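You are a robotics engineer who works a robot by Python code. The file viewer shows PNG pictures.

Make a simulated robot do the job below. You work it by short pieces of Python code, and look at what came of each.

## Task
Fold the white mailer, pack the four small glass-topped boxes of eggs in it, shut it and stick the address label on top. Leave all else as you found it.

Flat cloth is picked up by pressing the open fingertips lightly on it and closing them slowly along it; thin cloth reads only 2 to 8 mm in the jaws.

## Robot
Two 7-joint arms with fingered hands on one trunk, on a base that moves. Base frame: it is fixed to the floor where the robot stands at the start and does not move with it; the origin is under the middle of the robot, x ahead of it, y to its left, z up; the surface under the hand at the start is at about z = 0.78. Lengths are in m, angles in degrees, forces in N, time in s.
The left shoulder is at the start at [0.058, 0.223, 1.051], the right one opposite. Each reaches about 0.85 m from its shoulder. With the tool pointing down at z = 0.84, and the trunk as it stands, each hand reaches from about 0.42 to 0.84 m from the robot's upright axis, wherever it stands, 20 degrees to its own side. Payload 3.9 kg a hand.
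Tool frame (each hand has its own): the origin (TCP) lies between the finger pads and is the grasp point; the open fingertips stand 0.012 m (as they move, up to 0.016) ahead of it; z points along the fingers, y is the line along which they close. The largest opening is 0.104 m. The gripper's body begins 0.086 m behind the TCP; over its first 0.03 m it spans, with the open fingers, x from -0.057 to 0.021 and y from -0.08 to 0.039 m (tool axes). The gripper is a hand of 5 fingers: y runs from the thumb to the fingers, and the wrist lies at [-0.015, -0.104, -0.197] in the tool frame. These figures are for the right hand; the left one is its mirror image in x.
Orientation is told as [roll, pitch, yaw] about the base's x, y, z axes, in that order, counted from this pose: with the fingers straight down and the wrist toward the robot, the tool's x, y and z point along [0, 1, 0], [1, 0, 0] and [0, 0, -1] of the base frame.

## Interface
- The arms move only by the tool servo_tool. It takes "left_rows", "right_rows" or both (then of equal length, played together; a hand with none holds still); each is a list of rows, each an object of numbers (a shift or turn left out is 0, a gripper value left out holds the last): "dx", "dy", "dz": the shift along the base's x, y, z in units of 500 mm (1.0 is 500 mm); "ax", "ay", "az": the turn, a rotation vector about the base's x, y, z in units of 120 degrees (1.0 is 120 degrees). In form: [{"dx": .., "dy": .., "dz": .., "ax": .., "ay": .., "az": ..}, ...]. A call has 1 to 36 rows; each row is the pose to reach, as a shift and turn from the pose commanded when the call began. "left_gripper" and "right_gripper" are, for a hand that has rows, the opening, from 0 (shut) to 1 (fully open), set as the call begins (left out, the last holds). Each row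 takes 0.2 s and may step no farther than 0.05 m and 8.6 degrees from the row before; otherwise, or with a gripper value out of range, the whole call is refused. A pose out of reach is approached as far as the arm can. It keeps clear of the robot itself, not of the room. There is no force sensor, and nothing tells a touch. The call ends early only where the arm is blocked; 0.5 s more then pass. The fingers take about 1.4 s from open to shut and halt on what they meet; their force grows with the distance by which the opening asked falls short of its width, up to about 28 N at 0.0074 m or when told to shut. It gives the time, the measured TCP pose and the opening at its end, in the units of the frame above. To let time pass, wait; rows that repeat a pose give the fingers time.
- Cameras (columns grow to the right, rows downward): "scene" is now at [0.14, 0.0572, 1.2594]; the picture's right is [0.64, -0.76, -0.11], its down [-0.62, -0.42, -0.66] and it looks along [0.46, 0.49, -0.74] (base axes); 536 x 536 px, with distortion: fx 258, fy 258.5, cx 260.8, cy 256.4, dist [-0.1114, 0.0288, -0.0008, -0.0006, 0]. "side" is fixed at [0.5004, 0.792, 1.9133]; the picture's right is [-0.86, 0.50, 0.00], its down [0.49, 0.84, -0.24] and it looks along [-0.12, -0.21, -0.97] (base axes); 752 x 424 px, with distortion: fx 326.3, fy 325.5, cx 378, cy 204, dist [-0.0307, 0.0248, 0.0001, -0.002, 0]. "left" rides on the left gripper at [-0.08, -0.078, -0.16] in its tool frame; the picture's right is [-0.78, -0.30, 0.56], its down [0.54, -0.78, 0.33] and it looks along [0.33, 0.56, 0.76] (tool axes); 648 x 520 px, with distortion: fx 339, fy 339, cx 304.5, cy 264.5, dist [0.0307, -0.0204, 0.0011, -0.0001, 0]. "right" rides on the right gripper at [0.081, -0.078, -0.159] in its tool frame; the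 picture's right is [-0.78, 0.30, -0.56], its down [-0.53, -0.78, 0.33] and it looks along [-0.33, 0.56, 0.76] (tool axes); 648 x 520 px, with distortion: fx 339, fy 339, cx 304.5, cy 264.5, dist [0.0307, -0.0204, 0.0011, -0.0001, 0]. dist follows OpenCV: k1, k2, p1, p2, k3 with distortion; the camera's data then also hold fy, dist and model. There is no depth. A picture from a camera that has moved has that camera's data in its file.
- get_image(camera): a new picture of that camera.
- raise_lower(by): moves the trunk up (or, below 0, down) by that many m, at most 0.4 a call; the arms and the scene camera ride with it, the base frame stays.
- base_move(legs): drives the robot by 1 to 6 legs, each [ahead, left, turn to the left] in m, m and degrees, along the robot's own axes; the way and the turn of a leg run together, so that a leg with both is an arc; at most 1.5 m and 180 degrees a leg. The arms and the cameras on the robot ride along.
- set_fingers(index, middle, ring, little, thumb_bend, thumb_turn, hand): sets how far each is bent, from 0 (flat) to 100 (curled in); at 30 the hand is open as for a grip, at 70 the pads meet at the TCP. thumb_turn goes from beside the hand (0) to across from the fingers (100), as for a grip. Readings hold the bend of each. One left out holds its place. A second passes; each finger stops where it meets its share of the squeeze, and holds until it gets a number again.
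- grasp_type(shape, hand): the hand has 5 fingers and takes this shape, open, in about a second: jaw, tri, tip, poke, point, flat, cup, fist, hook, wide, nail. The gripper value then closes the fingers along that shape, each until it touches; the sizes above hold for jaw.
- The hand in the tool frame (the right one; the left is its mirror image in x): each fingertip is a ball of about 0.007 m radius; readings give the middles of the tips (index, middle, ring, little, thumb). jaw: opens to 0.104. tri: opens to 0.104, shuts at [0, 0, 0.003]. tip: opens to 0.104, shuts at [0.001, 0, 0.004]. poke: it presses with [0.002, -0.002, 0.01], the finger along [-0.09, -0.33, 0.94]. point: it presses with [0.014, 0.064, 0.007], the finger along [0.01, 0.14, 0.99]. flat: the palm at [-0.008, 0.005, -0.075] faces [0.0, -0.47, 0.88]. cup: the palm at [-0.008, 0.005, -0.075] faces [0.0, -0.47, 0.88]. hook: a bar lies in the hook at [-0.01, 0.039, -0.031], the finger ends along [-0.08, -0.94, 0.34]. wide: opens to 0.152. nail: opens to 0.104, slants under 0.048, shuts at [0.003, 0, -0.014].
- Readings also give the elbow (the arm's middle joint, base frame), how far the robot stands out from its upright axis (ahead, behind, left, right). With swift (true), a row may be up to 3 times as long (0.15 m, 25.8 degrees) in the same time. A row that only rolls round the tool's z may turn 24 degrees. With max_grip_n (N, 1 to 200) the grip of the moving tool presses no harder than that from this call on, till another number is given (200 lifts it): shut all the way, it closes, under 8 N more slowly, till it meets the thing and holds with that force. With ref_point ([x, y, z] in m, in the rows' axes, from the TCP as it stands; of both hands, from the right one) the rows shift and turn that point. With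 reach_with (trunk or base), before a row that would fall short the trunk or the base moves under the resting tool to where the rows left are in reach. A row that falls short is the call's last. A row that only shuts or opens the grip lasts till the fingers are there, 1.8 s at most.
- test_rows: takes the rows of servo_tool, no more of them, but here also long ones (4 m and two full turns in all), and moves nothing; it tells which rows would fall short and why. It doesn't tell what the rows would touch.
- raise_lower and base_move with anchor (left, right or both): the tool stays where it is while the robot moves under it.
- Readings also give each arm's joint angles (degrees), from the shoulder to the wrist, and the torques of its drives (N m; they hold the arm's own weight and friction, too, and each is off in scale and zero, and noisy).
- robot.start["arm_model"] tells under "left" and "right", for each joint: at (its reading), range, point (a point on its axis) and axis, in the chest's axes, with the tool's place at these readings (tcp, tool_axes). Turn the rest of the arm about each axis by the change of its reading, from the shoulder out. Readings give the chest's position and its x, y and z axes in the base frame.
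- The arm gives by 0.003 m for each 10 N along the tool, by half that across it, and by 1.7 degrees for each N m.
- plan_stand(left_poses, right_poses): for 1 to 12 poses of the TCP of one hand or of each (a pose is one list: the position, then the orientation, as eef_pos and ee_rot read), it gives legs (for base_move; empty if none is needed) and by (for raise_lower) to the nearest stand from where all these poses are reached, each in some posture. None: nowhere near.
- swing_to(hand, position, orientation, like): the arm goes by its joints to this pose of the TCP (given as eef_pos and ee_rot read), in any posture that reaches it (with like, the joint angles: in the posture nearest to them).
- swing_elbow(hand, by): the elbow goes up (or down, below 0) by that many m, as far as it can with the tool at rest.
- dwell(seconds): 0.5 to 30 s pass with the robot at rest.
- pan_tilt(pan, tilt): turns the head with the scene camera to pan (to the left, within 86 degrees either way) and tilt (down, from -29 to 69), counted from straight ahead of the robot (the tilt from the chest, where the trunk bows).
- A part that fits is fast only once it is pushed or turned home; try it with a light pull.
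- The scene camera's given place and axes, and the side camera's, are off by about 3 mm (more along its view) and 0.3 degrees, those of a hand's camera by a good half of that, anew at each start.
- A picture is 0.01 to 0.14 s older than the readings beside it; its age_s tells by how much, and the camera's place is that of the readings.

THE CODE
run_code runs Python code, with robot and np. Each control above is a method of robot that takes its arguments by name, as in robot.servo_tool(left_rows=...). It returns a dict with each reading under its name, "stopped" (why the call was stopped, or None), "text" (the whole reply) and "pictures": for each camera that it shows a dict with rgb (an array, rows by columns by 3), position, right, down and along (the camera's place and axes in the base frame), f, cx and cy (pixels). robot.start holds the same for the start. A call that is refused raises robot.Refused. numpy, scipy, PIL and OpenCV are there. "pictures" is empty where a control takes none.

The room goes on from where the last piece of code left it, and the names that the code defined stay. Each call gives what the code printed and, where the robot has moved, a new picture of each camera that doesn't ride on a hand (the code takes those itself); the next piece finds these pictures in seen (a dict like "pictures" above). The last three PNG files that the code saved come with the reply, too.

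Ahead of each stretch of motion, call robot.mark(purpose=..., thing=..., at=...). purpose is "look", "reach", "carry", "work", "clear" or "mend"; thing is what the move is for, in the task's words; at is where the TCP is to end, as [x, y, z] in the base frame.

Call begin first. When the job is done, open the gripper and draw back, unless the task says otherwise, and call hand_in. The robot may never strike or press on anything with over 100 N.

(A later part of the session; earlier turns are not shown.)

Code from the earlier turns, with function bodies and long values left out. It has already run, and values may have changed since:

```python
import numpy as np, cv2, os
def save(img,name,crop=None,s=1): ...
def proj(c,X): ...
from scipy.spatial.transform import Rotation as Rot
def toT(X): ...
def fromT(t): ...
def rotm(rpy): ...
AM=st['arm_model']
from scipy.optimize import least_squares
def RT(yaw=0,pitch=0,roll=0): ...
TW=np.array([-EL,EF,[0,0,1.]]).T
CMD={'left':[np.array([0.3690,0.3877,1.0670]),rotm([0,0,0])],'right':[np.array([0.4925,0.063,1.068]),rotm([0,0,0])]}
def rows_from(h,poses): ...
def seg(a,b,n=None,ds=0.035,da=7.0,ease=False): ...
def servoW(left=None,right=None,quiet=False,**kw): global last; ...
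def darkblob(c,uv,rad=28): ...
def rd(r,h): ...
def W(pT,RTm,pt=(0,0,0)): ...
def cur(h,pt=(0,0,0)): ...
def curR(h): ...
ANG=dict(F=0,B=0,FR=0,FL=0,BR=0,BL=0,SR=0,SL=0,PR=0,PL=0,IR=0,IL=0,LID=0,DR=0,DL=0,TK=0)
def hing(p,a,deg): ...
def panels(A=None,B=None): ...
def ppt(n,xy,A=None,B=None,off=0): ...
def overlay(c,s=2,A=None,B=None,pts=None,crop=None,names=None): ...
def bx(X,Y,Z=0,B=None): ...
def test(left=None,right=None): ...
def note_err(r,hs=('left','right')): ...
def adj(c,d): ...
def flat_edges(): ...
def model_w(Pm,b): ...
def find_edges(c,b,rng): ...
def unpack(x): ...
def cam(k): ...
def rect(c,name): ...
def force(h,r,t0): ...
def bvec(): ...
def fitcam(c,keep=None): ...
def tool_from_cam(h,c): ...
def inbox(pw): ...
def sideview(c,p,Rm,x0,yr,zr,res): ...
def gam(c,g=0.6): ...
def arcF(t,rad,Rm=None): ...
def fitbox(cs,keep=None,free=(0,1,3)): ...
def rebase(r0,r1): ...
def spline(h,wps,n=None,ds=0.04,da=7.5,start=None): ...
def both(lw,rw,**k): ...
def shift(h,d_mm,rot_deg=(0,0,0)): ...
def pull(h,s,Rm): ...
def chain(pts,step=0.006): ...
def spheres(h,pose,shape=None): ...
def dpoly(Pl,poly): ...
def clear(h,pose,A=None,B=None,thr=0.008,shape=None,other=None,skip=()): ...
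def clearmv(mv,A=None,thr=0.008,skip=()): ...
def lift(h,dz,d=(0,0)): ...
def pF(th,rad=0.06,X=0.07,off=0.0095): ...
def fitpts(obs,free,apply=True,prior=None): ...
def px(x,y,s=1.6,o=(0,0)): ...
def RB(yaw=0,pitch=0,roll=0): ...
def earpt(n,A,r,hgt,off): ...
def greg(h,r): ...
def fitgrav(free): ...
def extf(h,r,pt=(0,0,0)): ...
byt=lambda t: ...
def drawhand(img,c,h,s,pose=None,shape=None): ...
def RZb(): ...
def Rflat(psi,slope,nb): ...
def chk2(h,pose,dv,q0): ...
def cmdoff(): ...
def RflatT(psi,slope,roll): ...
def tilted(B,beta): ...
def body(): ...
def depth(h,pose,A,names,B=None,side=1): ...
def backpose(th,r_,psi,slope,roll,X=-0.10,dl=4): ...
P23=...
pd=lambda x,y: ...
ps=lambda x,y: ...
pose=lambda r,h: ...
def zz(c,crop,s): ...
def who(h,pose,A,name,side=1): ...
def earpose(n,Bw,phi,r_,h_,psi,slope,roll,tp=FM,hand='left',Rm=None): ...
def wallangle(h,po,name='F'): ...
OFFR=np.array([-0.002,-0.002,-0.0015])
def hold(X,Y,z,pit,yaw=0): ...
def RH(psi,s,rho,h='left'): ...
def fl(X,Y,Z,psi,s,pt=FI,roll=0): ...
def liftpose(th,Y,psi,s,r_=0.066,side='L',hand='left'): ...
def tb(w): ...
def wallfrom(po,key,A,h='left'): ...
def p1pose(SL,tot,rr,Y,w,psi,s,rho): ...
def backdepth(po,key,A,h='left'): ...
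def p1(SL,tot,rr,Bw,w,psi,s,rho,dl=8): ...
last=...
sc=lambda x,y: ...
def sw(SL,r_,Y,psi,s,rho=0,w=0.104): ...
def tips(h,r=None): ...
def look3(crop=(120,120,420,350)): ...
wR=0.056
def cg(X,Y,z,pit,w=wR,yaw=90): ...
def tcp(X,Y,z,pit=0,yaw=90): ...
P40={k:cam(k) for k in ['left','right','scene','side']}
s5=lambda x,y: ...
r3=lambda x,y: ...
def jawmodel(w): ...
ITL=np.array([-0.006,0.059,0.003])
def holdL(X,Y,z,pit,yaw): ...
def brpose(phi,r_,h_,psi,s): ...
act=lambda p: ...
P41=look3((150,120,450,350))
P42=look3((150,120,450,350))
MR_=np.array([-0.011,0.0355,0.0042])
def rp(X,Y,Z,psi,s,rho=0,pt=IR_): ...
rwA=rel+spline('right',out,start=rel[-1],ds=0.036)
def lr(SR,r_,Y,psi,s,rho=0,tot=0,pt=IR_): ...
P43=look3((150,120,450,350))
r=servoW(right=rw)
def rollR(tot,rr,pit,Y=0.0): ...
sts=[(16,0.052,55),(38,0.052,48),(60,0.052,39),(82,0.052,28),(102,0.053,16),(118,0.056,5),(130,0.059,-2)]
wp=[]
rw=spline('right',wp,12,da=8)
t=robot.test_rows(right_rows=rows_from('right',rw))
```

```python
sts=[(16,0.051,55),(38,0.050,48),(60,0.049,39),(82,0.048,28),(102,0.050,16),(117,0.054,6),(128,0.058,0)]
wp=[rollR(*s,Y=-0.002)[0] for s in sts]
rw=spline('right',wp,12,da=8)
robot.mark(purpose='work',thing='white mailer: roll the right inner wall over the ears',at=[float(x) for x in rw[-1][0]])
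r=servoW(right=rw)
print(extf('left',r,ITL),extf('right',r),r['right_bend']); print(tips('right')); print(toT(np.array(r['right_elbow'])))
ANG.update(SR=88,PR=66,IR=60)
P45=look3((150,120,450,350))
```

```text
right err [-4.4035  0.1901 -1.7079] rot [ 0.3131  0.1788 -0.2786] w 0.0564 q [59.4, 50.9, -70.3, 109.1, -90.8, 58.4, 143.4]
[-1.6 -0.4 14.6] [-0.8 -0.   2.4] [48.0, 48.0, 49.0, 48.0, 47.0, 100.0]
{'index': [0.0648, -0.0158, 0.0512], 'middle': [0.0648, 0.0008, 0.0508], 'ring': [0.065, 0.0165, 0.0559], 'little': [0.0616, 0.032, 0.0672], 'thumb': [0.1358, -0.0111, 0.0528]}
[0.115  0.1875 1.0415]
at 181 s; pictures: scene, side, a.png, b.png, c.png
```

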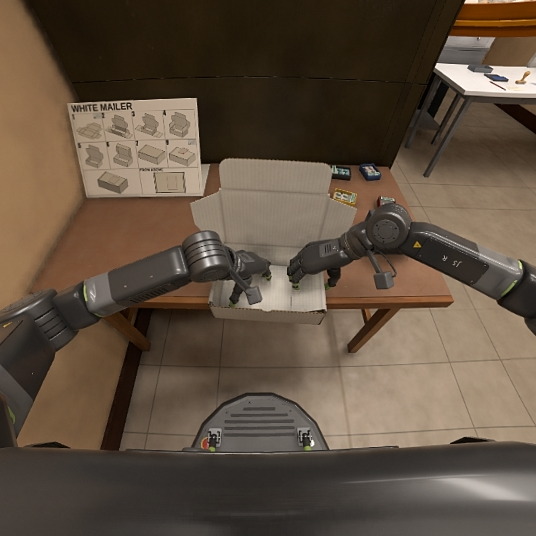

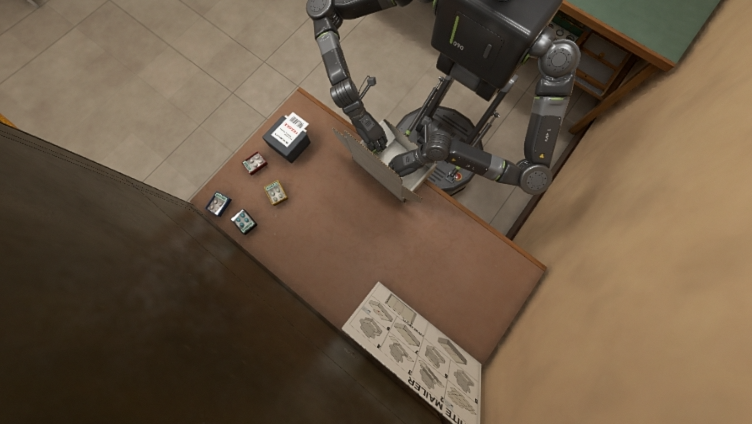

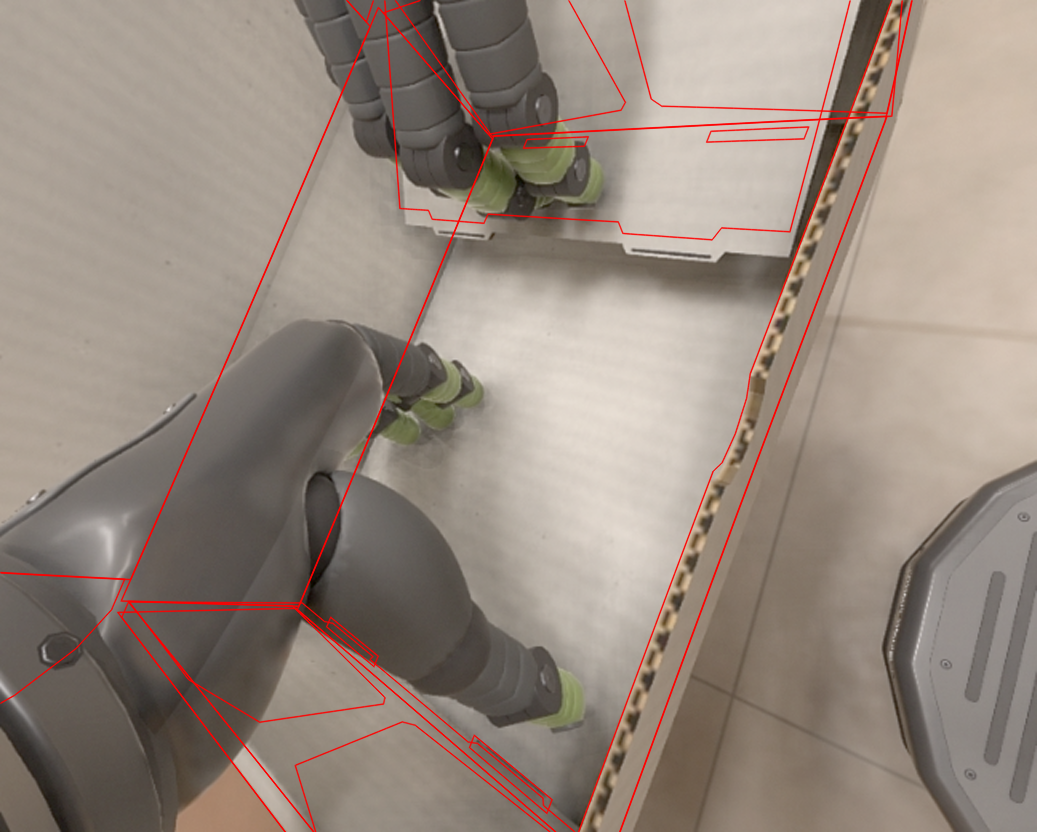

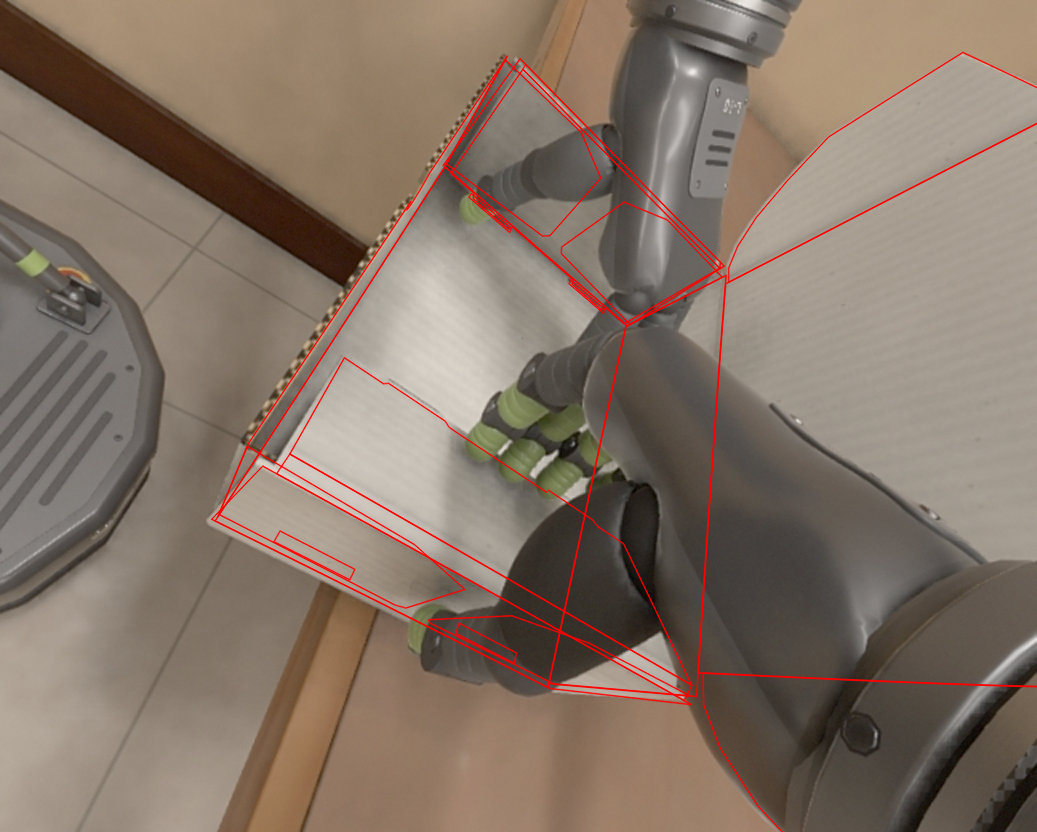

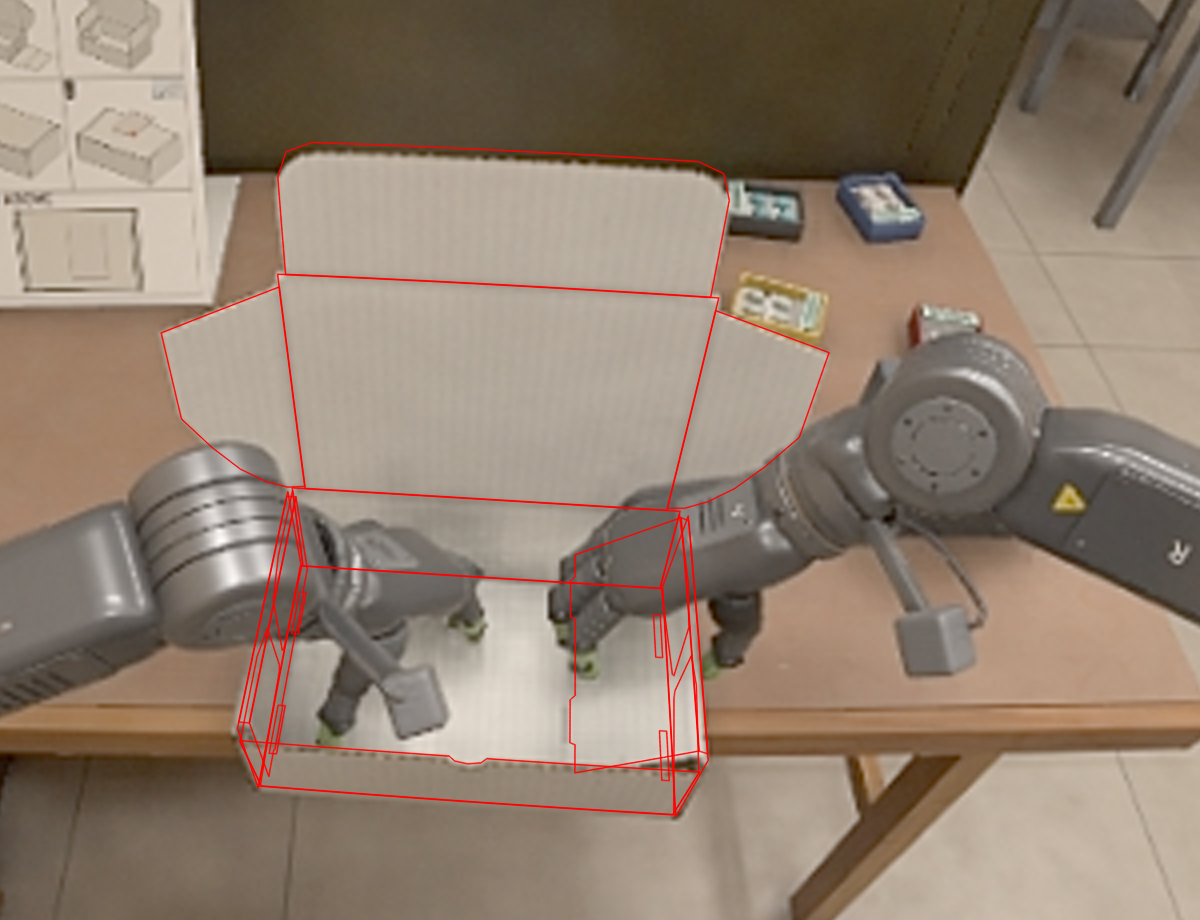

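```python
print(inbox(CMD['right'][0]+TW@OFFR))
rw=[tcp(0.107,-0.013,0.052),tcp(0.112,-0.013,0.047),tcp(0.117,-0.013,0.042),tcp(0.120,-0.013,0.036),tcp(0.121,-0.013,0.031),tcp(0.121,-0.013,0.028),tcp(0.121,-0.013,0.027),tcp(0.121,-0.013,0.026)]
robot.mark(purpose='work',thing='white mailer: press the right inner wall home',at=[float(x) for x in rw[-1][0]])
r=servoW(right=rw,right_gripper=0.0)
print(extf('left',r,ITL),extf('right',r),r['right_bend']); print(tips('right'))
ANG.update(SR=90,PR=90,IR=90)
P46={k:cam(k) for k in ['left','right','scene']}
save(gam(P46['left']),'a.png',crop=(270,0,600,180),s=3.4); save(overlay(gam(P46['right']),1.6),'b.png')
```

```text
[ 0.1029 -0.013   0.0555]
right err [-1.6046 -0.517  -0.4   ] rot [ 0.213   0.1861 -0.0784] w 0.0381 q [55.8, 52.7, -70.6, 106.7, -89.8, 55.9, 137.6]
[-1.3 -0.6 14.4] [-0.9  0.6  2.9] [47.0, 47.0, 52.0, 58.0, 66.0, 100.0]
{'index': [0.0848, -0.0171, 0.0235], 'middle': [0.0847, -0.0008, 0.0235], 'ring': [0.0903, 0.016, 0.0276], 'little': [0.0964, 0.031, 0.0392], 'thumb': [0.1349, -0.0112, 0.0236]}
at 185 s; pictures: scene, side, a.png, b.png
```

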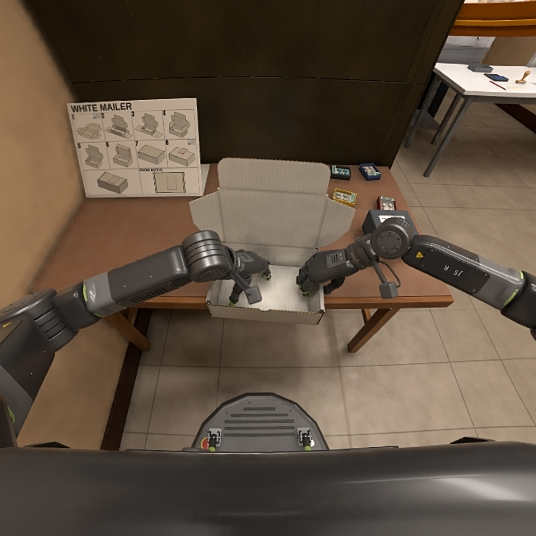

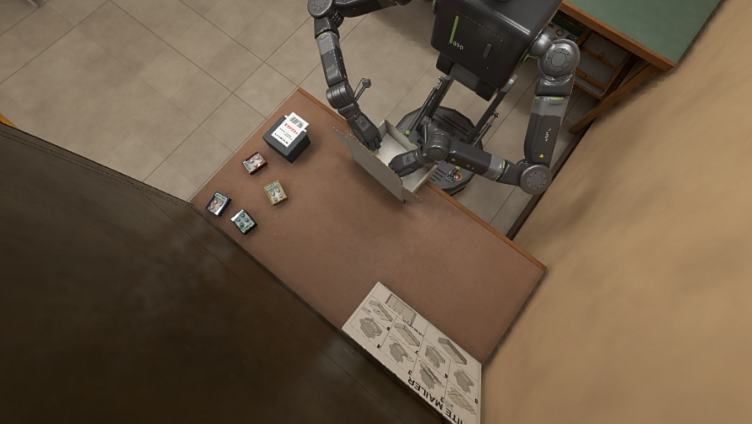

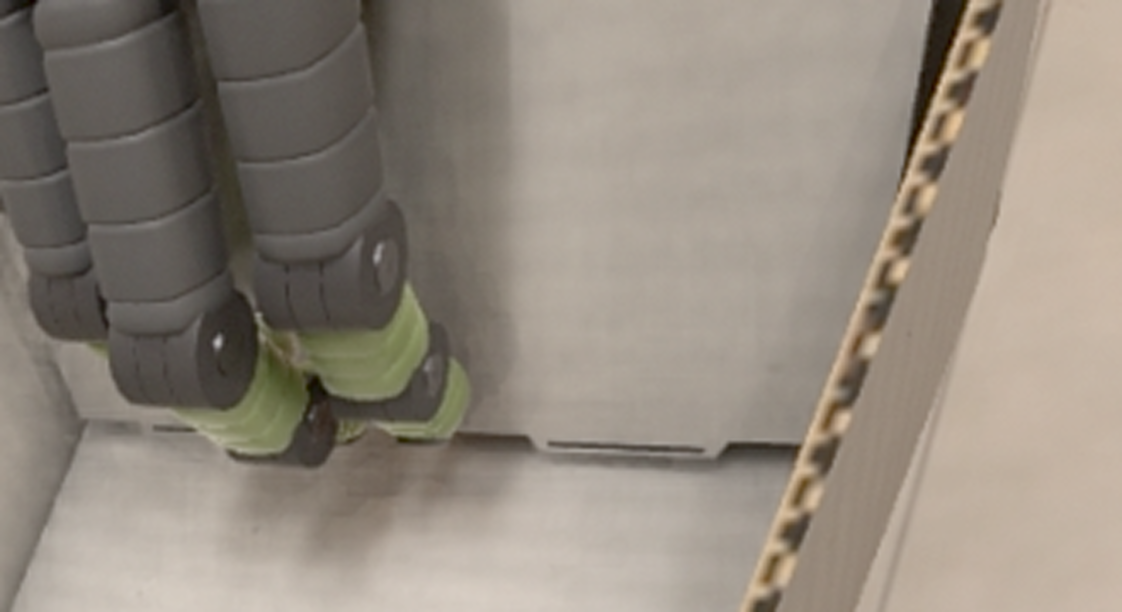

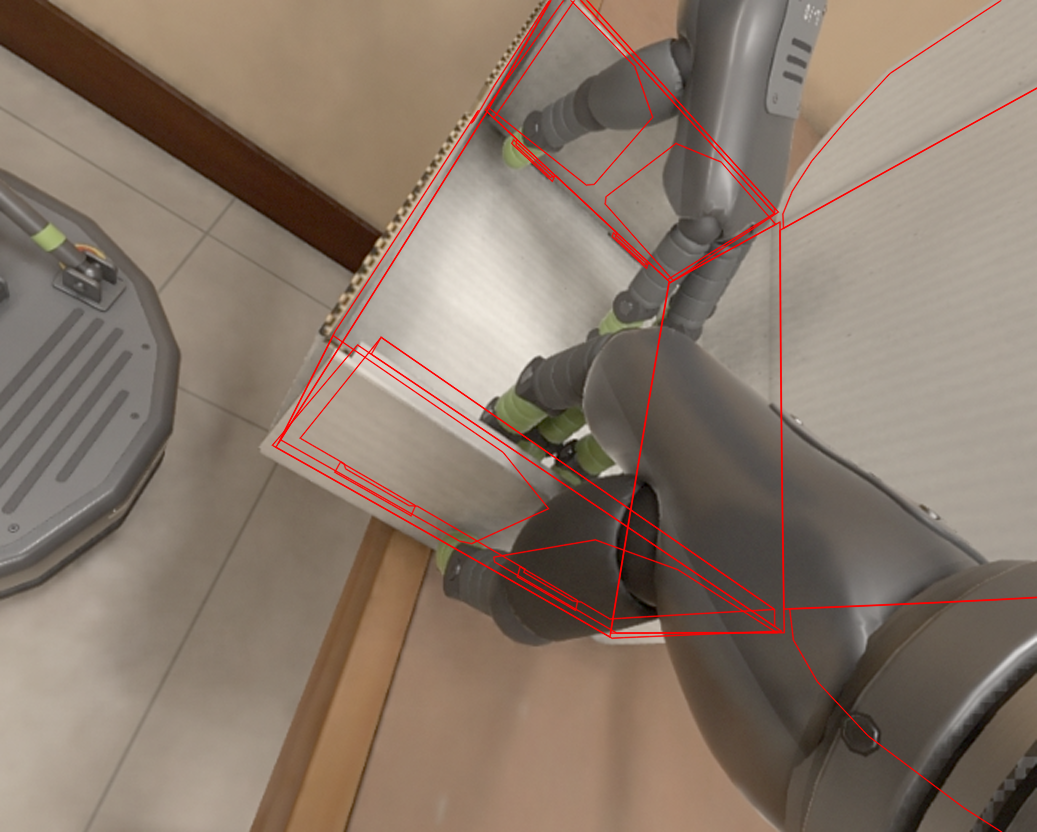

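```python
P47={k:cam(k) for k in ['left','right','scene']}
save(gam(P47['left']),'a.png',crop=(270,0,600,180),s=3.4); save(overlay(gam(P47['right']),1.6),'b.png'); save(overlay(gam(P47['scene']),4,crop=(150,120,450,350)),'c.png')
```

```text
at 187 s; pictures: a.png, b.png, c.png
```

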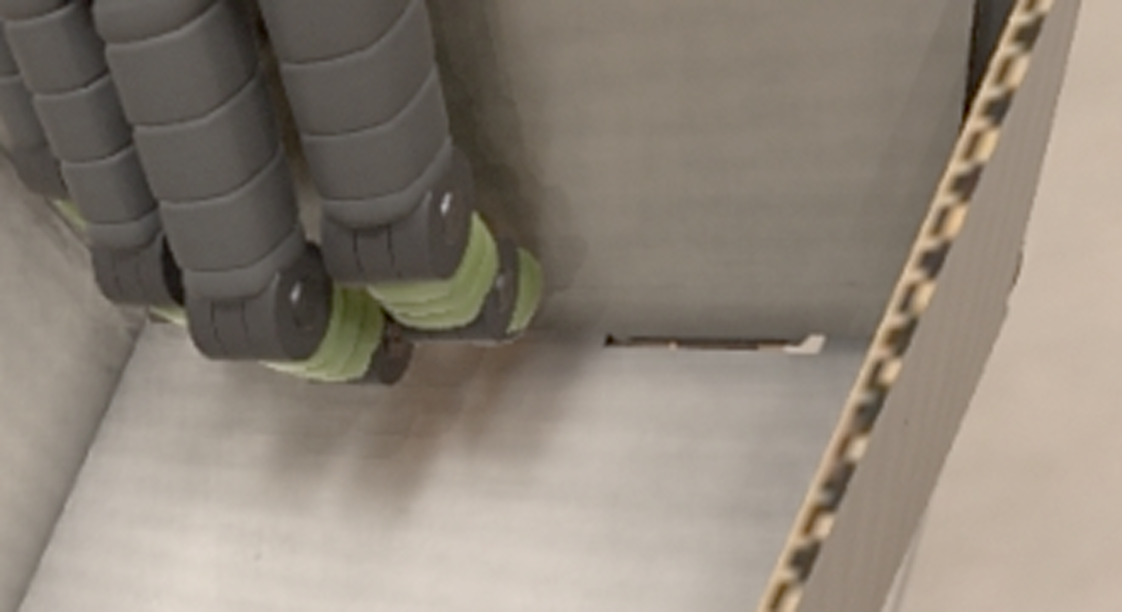

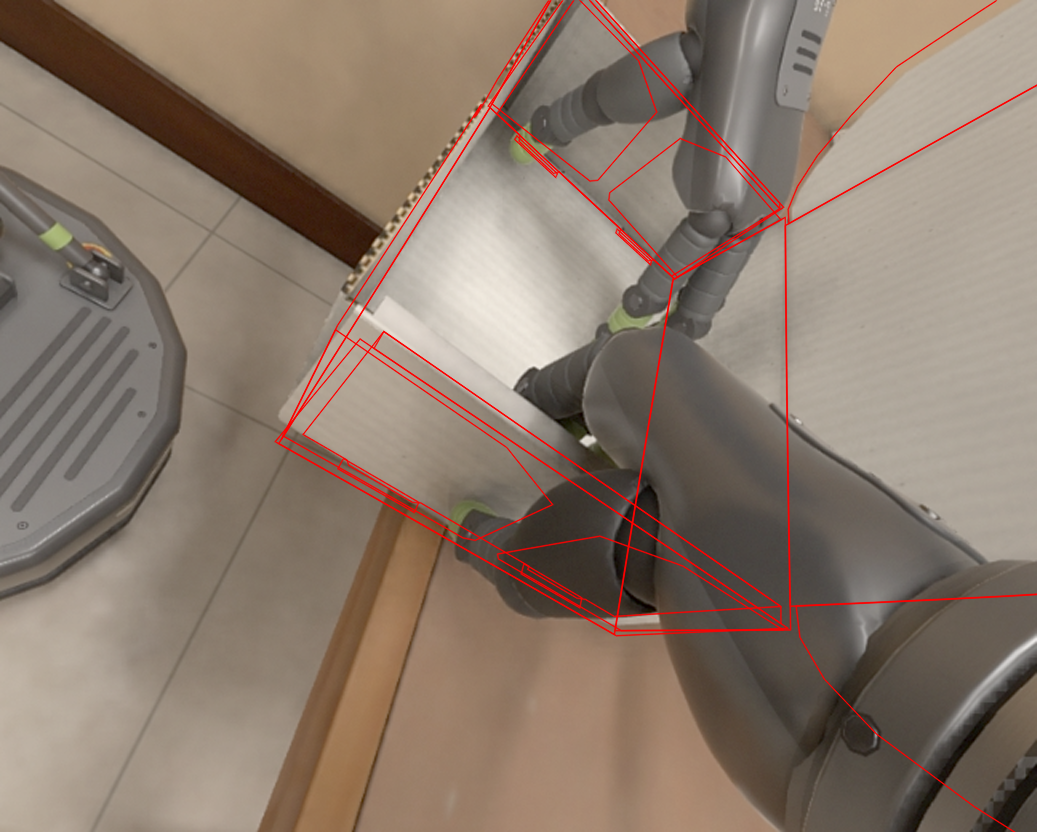

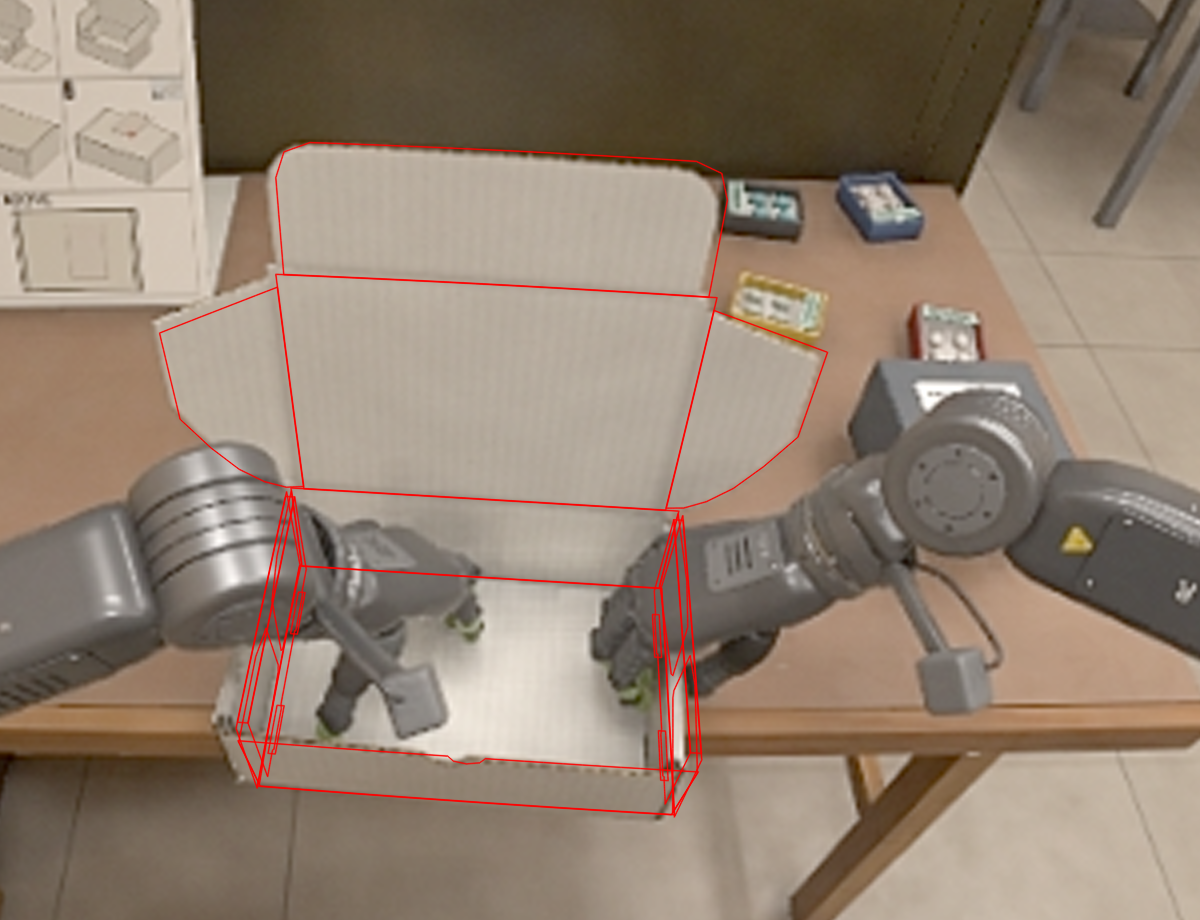

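```python
save(gam(P41['right']),'a.png',crop=(370,55,600,300),s=4.4)
save(np.vstack([zz(P42['right'],(490,0,648,100),6),zz(P23['left'],(100,20,258,100),6)]),'b.png')
save(gam(P40['side']),'c.png',crop=(195,140,300,245),s=10)
```

```text
at 187 s; pictures: a.png, b.png, c.png
```

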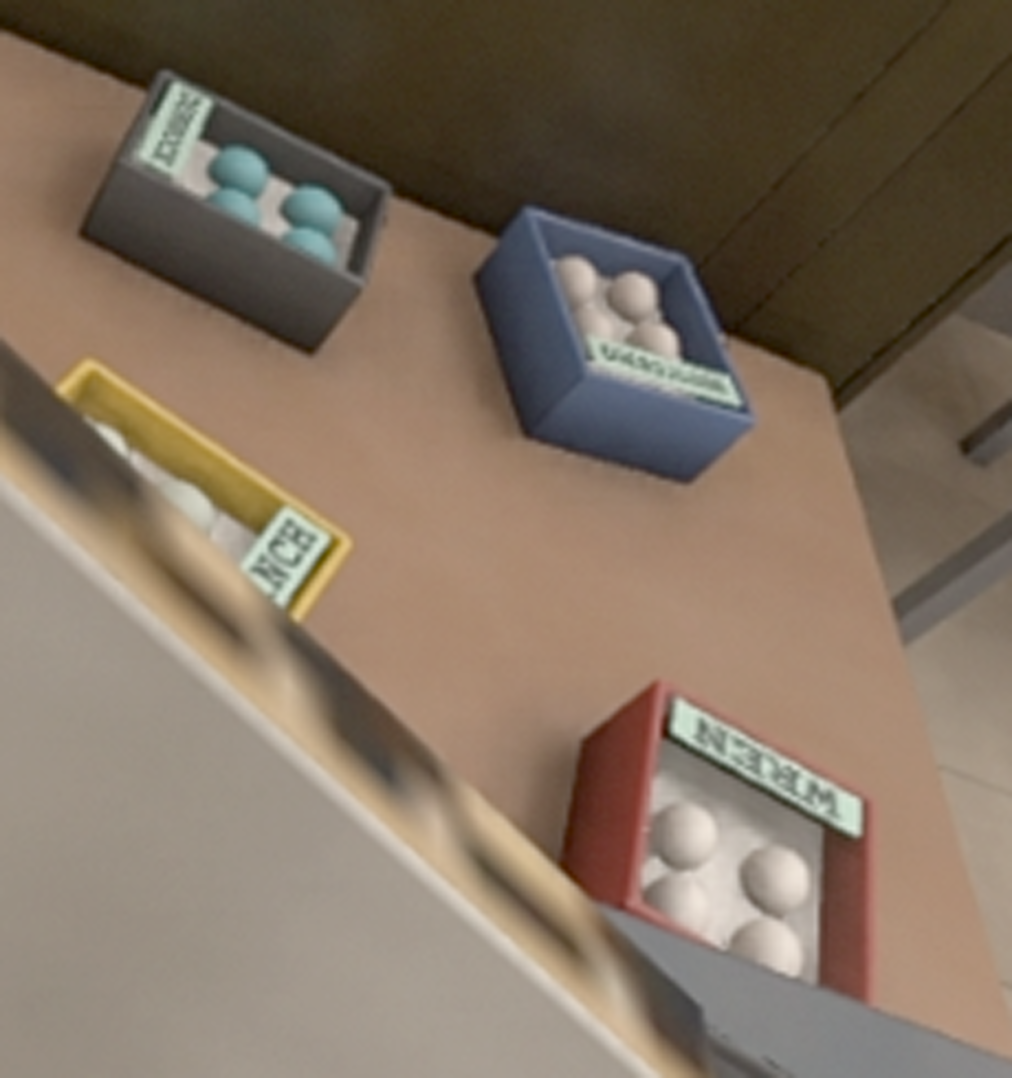

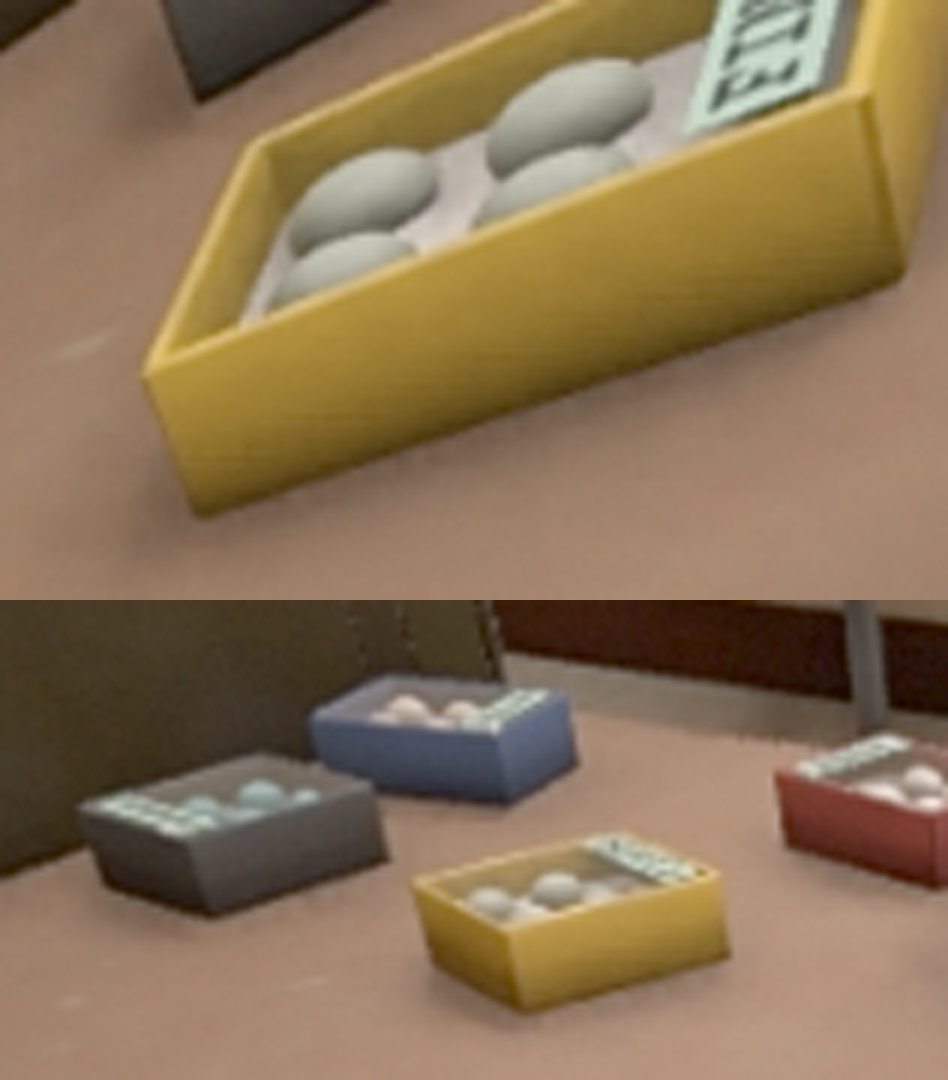

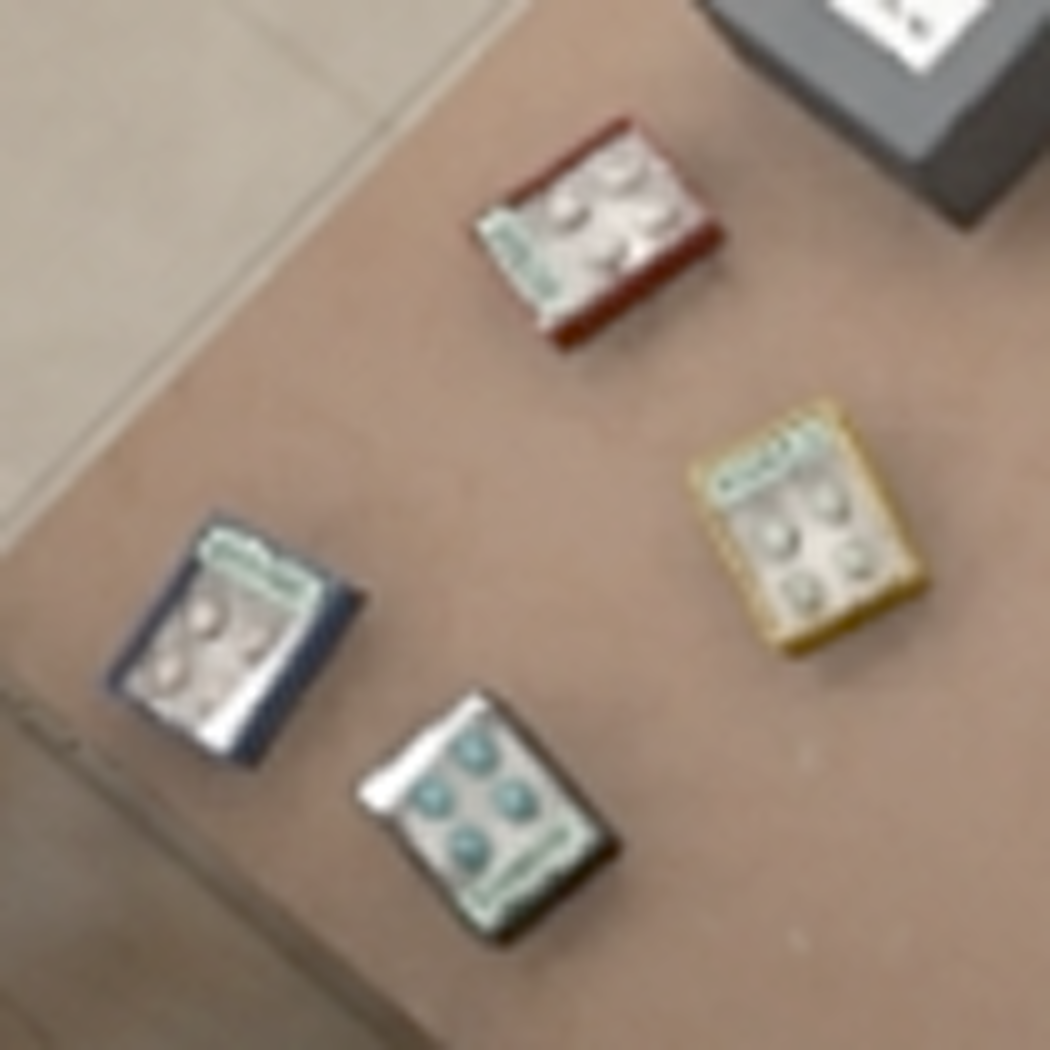

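```python
a_=lambda x,y:(P41['right'],px(x,y,4.4,(370,55)),1); b_=lambda x,y:(P42['right'],px(x,y,6,(490,0)),1); c_=lambda x,y:(P23['left'],px(x,y-600,6,(100,20)),1); d_=lambda x,y:(P40['side'],px(x,y,10,(195,140)),1)
EO={'black':[(a_(163,70),-1,1,1),(a_(391,187),1,1,1),(a_(363,283),1,-1,1),(a_(121,160),-1,-1,1),(a_(82,234),-1,-1,0),(a_(312,353),1,-1,0),(b_(198,102),-1,-1,0),(c_(78,806),-1,1,1),(c_(188,845),-1,-1,1),(c_(372,781),1,-1,1),(c_(262,752),1,1,1),(c_(213,915),-1,-1,0),(c_(390,860),1,-1,0)],
'blue':[(a_(527,206),-1,1,1),(a_(682,255),1,1,1),(a_(753,418),1,-1,1),(a_(586,373),-1,-1,1),(a_(475,275),-1,1,0),(a_(527,434),-1,-1,0),(a_(690,484),1,-1,0),(c_(309,720),-1,1,1),(c_(497,738),-1,-1,1),(c_(566,688),1,-1,1),(c_(388,674),1,1,1),(c_(510,805),-1,-1,0),(c_(578,764),1,-1,0)],
'red':[(a_(660,680),-1,1,1),(a_(872,797),1,1,1),(a_(627,908),-1,-1,1),(a_(583,742),-1,1,0),(c_(775,773),-1,1,1),(c_(786,845),-1,1,0),(d_(472,225),1,1,1),(d_(628,115),1,-1,1),(d_(725,235),-1,-1,0),(d_(565,355),-1,1,0)],
'yellow':[(a_(86,357),-1,1,1),(a_(352,543),1,1,1),(b_(143,372),-1,-1,1),(b_(256,140),-1,1,1),(b_(866,92),1,-1,1),(b_(200,518),-1,-1,0),(b_(905,272),1,-1,0),(c_(412,886),-1,1,1),(c_(511,930),-1,-1,1),(c_(722,873),1,-1,1),(c_(525,1010),-1,-1,0),(c_(733,953),1,-1,0)]}
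ZT=0.7792
def ecorner(e,sx,sy,top): 
    return np.array([e[0],e[1],ZT+top*e[5]])+Rot.from_euler('z',e[2],degrees=True).apply([sx*e[3]/2,sy*e[4]/2,0])
EGG={}
for n,x0 in [('black',[-0.05,0.885,0,0.07,0.055,0.03]),('blue',[0.07,0.885,0,0.055,0.07,0.03]),('red',[0.07,0.695,-15,0.055,0.07,0.03]),('yellow',[-0.065,0.73,-25,0.07,0.055,0.03])]:
    f=lambda e:np.concatenate([(proj(o[0][0],TW@ecorner(e,*o[1:]))-o[0][1])*o[0][2] for o in EO[n]])
    s=least_squares(f,x0,x_scale=[.01,.01,5,.01,.01,.01]); EGG[n]=s.x; print(n,np.round(s.x,4),np.round(np.abs(s.fun).max(),1),np.round(s.fun.std(),2))
def drawegg(img,c,s,o=(0,0),E=None):
    for n,e in (E or EGG).items():
        for top in (0,1):
            q=[(proj(c,TW@ecorner(e,sx,sy,top))-np.array(o)+0.5)*s-0.5 for sx,sy in [(-1,-1),(1,-1),(1,1),(-1,1)]]
            if min(p[0] for p in q)>-900: cv2.polylines(img,[np.round(np.array(q)*16).astype(np.int32)],True,(255,0,0) if top else (0,255,255),1,cv2.LINE_AA,4)
    return img
save(drawegg(zz(P40['side'],(195,140,300,245),9),P40['side'],9,(195,140)),'a.png')
save(drawegg(zz(P43['scene'],(320,150,420,230),10),P43['scene'],10,(320,150)),'b.png')
```

```text
black [-0.0525  0.8804 -8.8148  0.0719  0.0538  0.0232] 1.6 0.64
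blue [ 0.0651  0.8915 10.4664  0.0538  0.0729  0.0233] 1.5 0.59
red [  0.0712   0.6969 -12.5693   0.0537   0.0732   0.0225] 1.0 0.48
yellow [ -0.0682   0.7328 -22.0041   0.0728   0.0533   0.0233] 1.7 0.8
at 187 s; pictures: a.png, b.png
```

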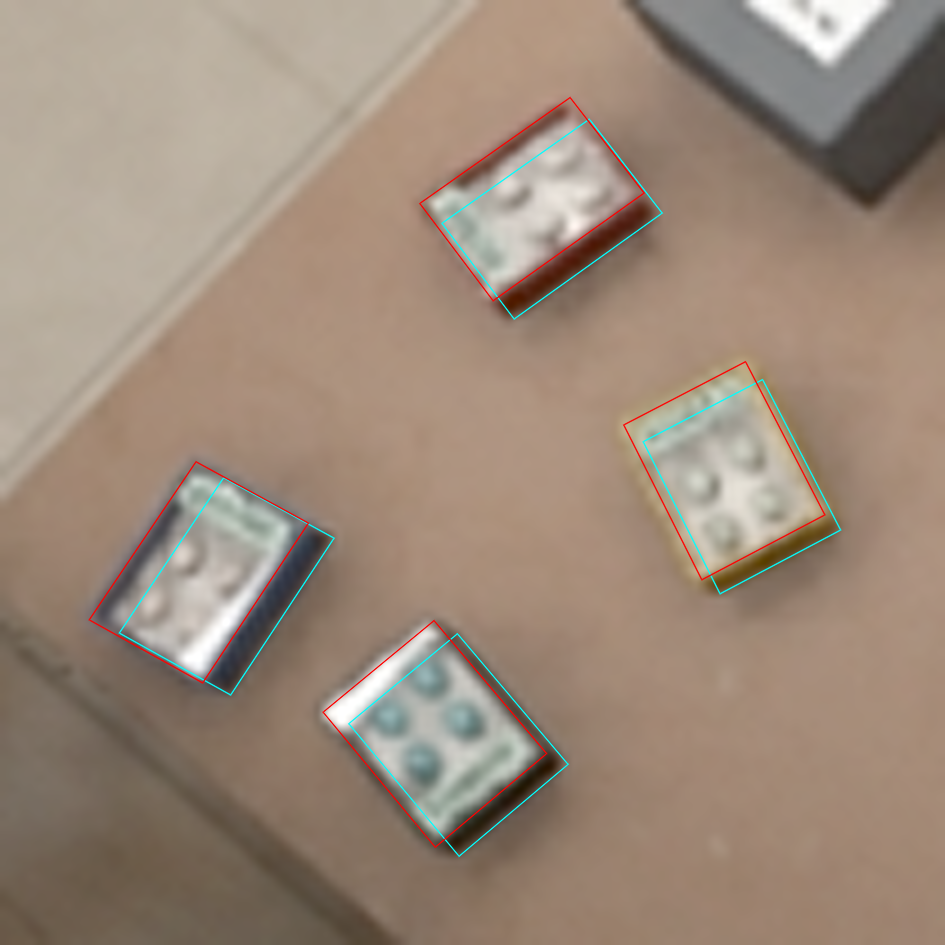

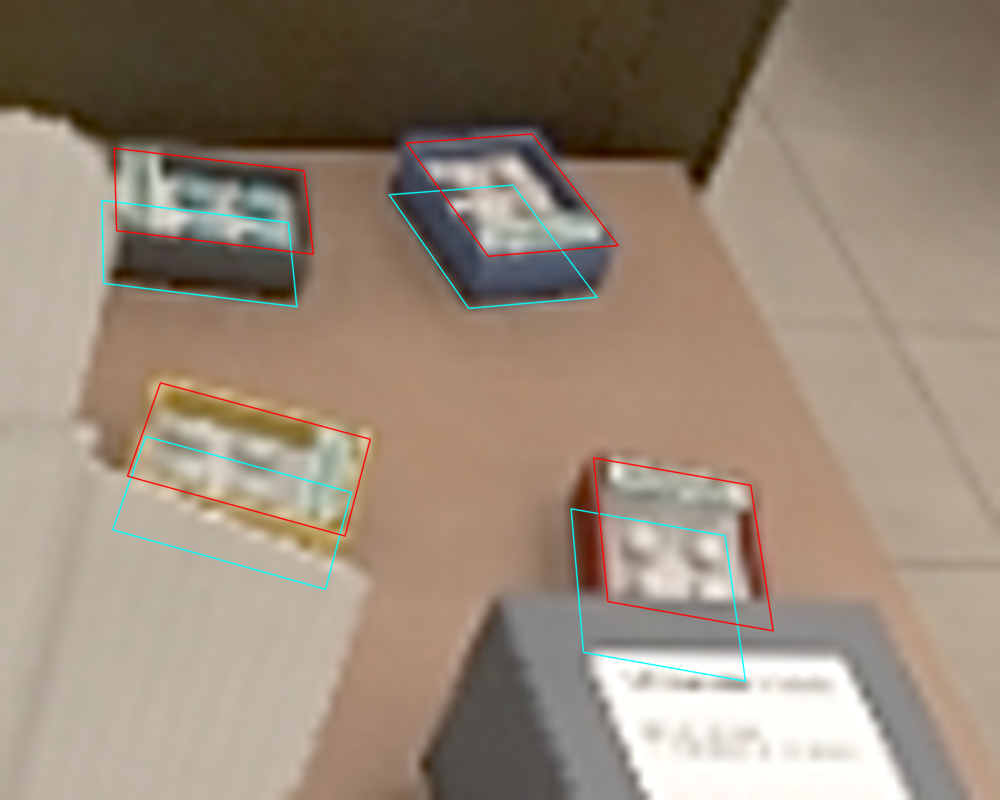

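```python
def eul(Rw):
    B0=np.array([[0,1,0],[1,0,0],[0,0,-1.]]).T
    return Rot.from_matrix(Rw@B0.T).as_euler('xyz',degrees=True)
print(eul(rotm(last['right_ee_rot'])),last['right_ee_rot'])
pl=lambda po:[float(x) for x in np.r_[po[0],eul(po[1])]]
def RG(yaw,lean,pit=0): return RT(yaw,pit,-lean) if False else Rot.from_euler('z',yaw,degrees=True).as_matrix()@Rot.from_euler('y',-lean,degrees=True).as_matrix()@RT(0,pit,0)
print(RG(90,20)@np.array([-0.015,-0.104,-0.197]))
def gpose(n,lean,sh=0.008,z=0.015):
    e=EGG[n]; Rm=RG(90+e[2],lean); d=Rot.from_euler('z',e[2],degrees=True).apply([0,-sh,0])
    return W(np.array([e[0],e[1],ZT+z])+d,Rm)
for lean in [15,25,35]:
    ps_=[gpose('blue',lean,0.012),gpose('black',lean),gpose('red',5),gpose('yellow',5)]+[W([-0.34+X,0.47+Y,0.796],RG(90,l)) for X,Y,l in [(-0.04,-0.045,5),(0.045,0.035,lean)]]
    t=robot.plan_stand(right_poses=[pl(p) for p in ps_]); print(lean,t['text'][:400])
print(toT(np.array(last['chest position'])),AM['right']['point'][:2])
print(robot.start['chest position'],robot.start['chest axes'],robot.start['stands out'])
```

```text
[ -0.2  -0.2 107.7] [-0.2, -0.2, 107.7]
[ 0.104  -0.0533  0.1902]
15 legs: [[0.3, -0.225, 0.0], [0.0, 0.0, 30.0]]
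by: 0.0
25 legs: [[0.3, -0.225, 0.0], [0.0, 0.0, 30.0]]
by: 0.0
35 legs: [[0.15, -0.225, 0.0], [0.0, 0.0, 15.0]]
by: -0.2
[-0.3445 -0.0481  1.1607] [[0.0386, -0.1558, 0.0001], [0.0386, -0.2253, 0.0]]
[0.0196, 0.0028, 1.0568] [[0.9858, -0.0004, -0.1679], [0.0, 1.0, -0.0021], [0.1679, 0.0021, 0.9858]] [0.569, 0.424, 0.61, 0.301]
at 190 s; pictures: scene, side
```

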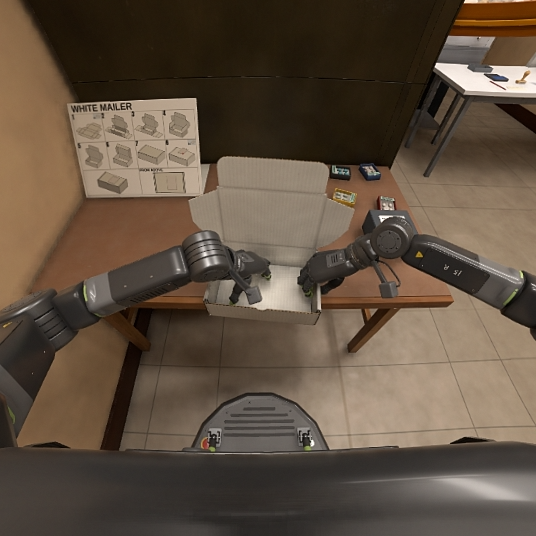

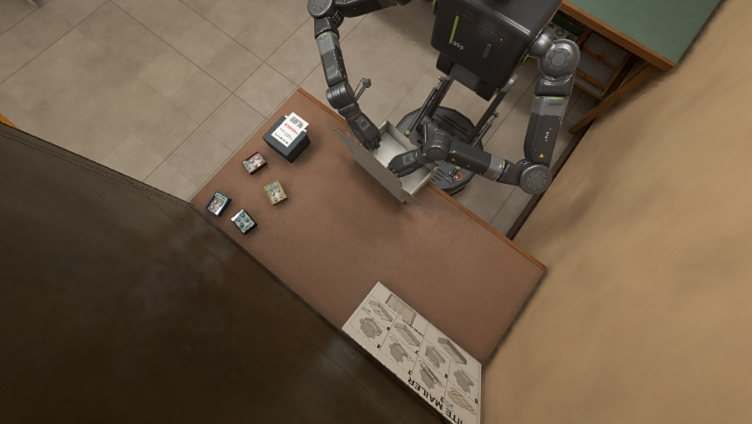

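```python
r=servoW(right=[lift('right',-0.005),lift('right',-0.010)])
print(extf('left',r,ITL),extf('right',r),r['right_bend']); print(tips('right')); print(tips('left'))
P48={k:cam(k) for k in ['left','right','scene','side']}
save(gam(P48['left']),'a.png',crop=(270,0,600,180),s=3.4); save(overlay(gam(P48['right']),1.6),'b.png'); save(gam(P48['scene']),'c.png',crop=(150,130,450,460),s=3.4)
```

```text
right err [ 2.1357 -2.7507  6.1   ] rot [ 0.0205  0.2993 -0.1781] w 0.0147 q [55.3, 52.8, -70.6, 106.2, -89.6, 55.8, 136.9]
[-1.7  2.8 12.7] [11.1 -2.9 17.8] [61.0, 61.0, 61.0, 61.0, 72.0, 100.0]
{'index': [0.1046, -0.0192, 0.0203], 'middle': [0.106, -0.0024, 0.0214], 'ring': [0.1053, 0.013, 0.0253], 'little': [0.103, 0.0295, 0.0354], 'thumb': [0.1231, -0.014, 0.0234]}
{'index': [-0.0014, 0.0282, 0.01], 'middle': [-0.015, 0.0411, 0.0095], 'ring': [-0.0261, 0.051, 0.0126], 'little': [-0.0396, 0.0588, 0.0318], 'thumb': [-0.0816, -0.0579, 0.022]}
at 194 s; pictures: scene, side, a.png, b.png, c.png
```

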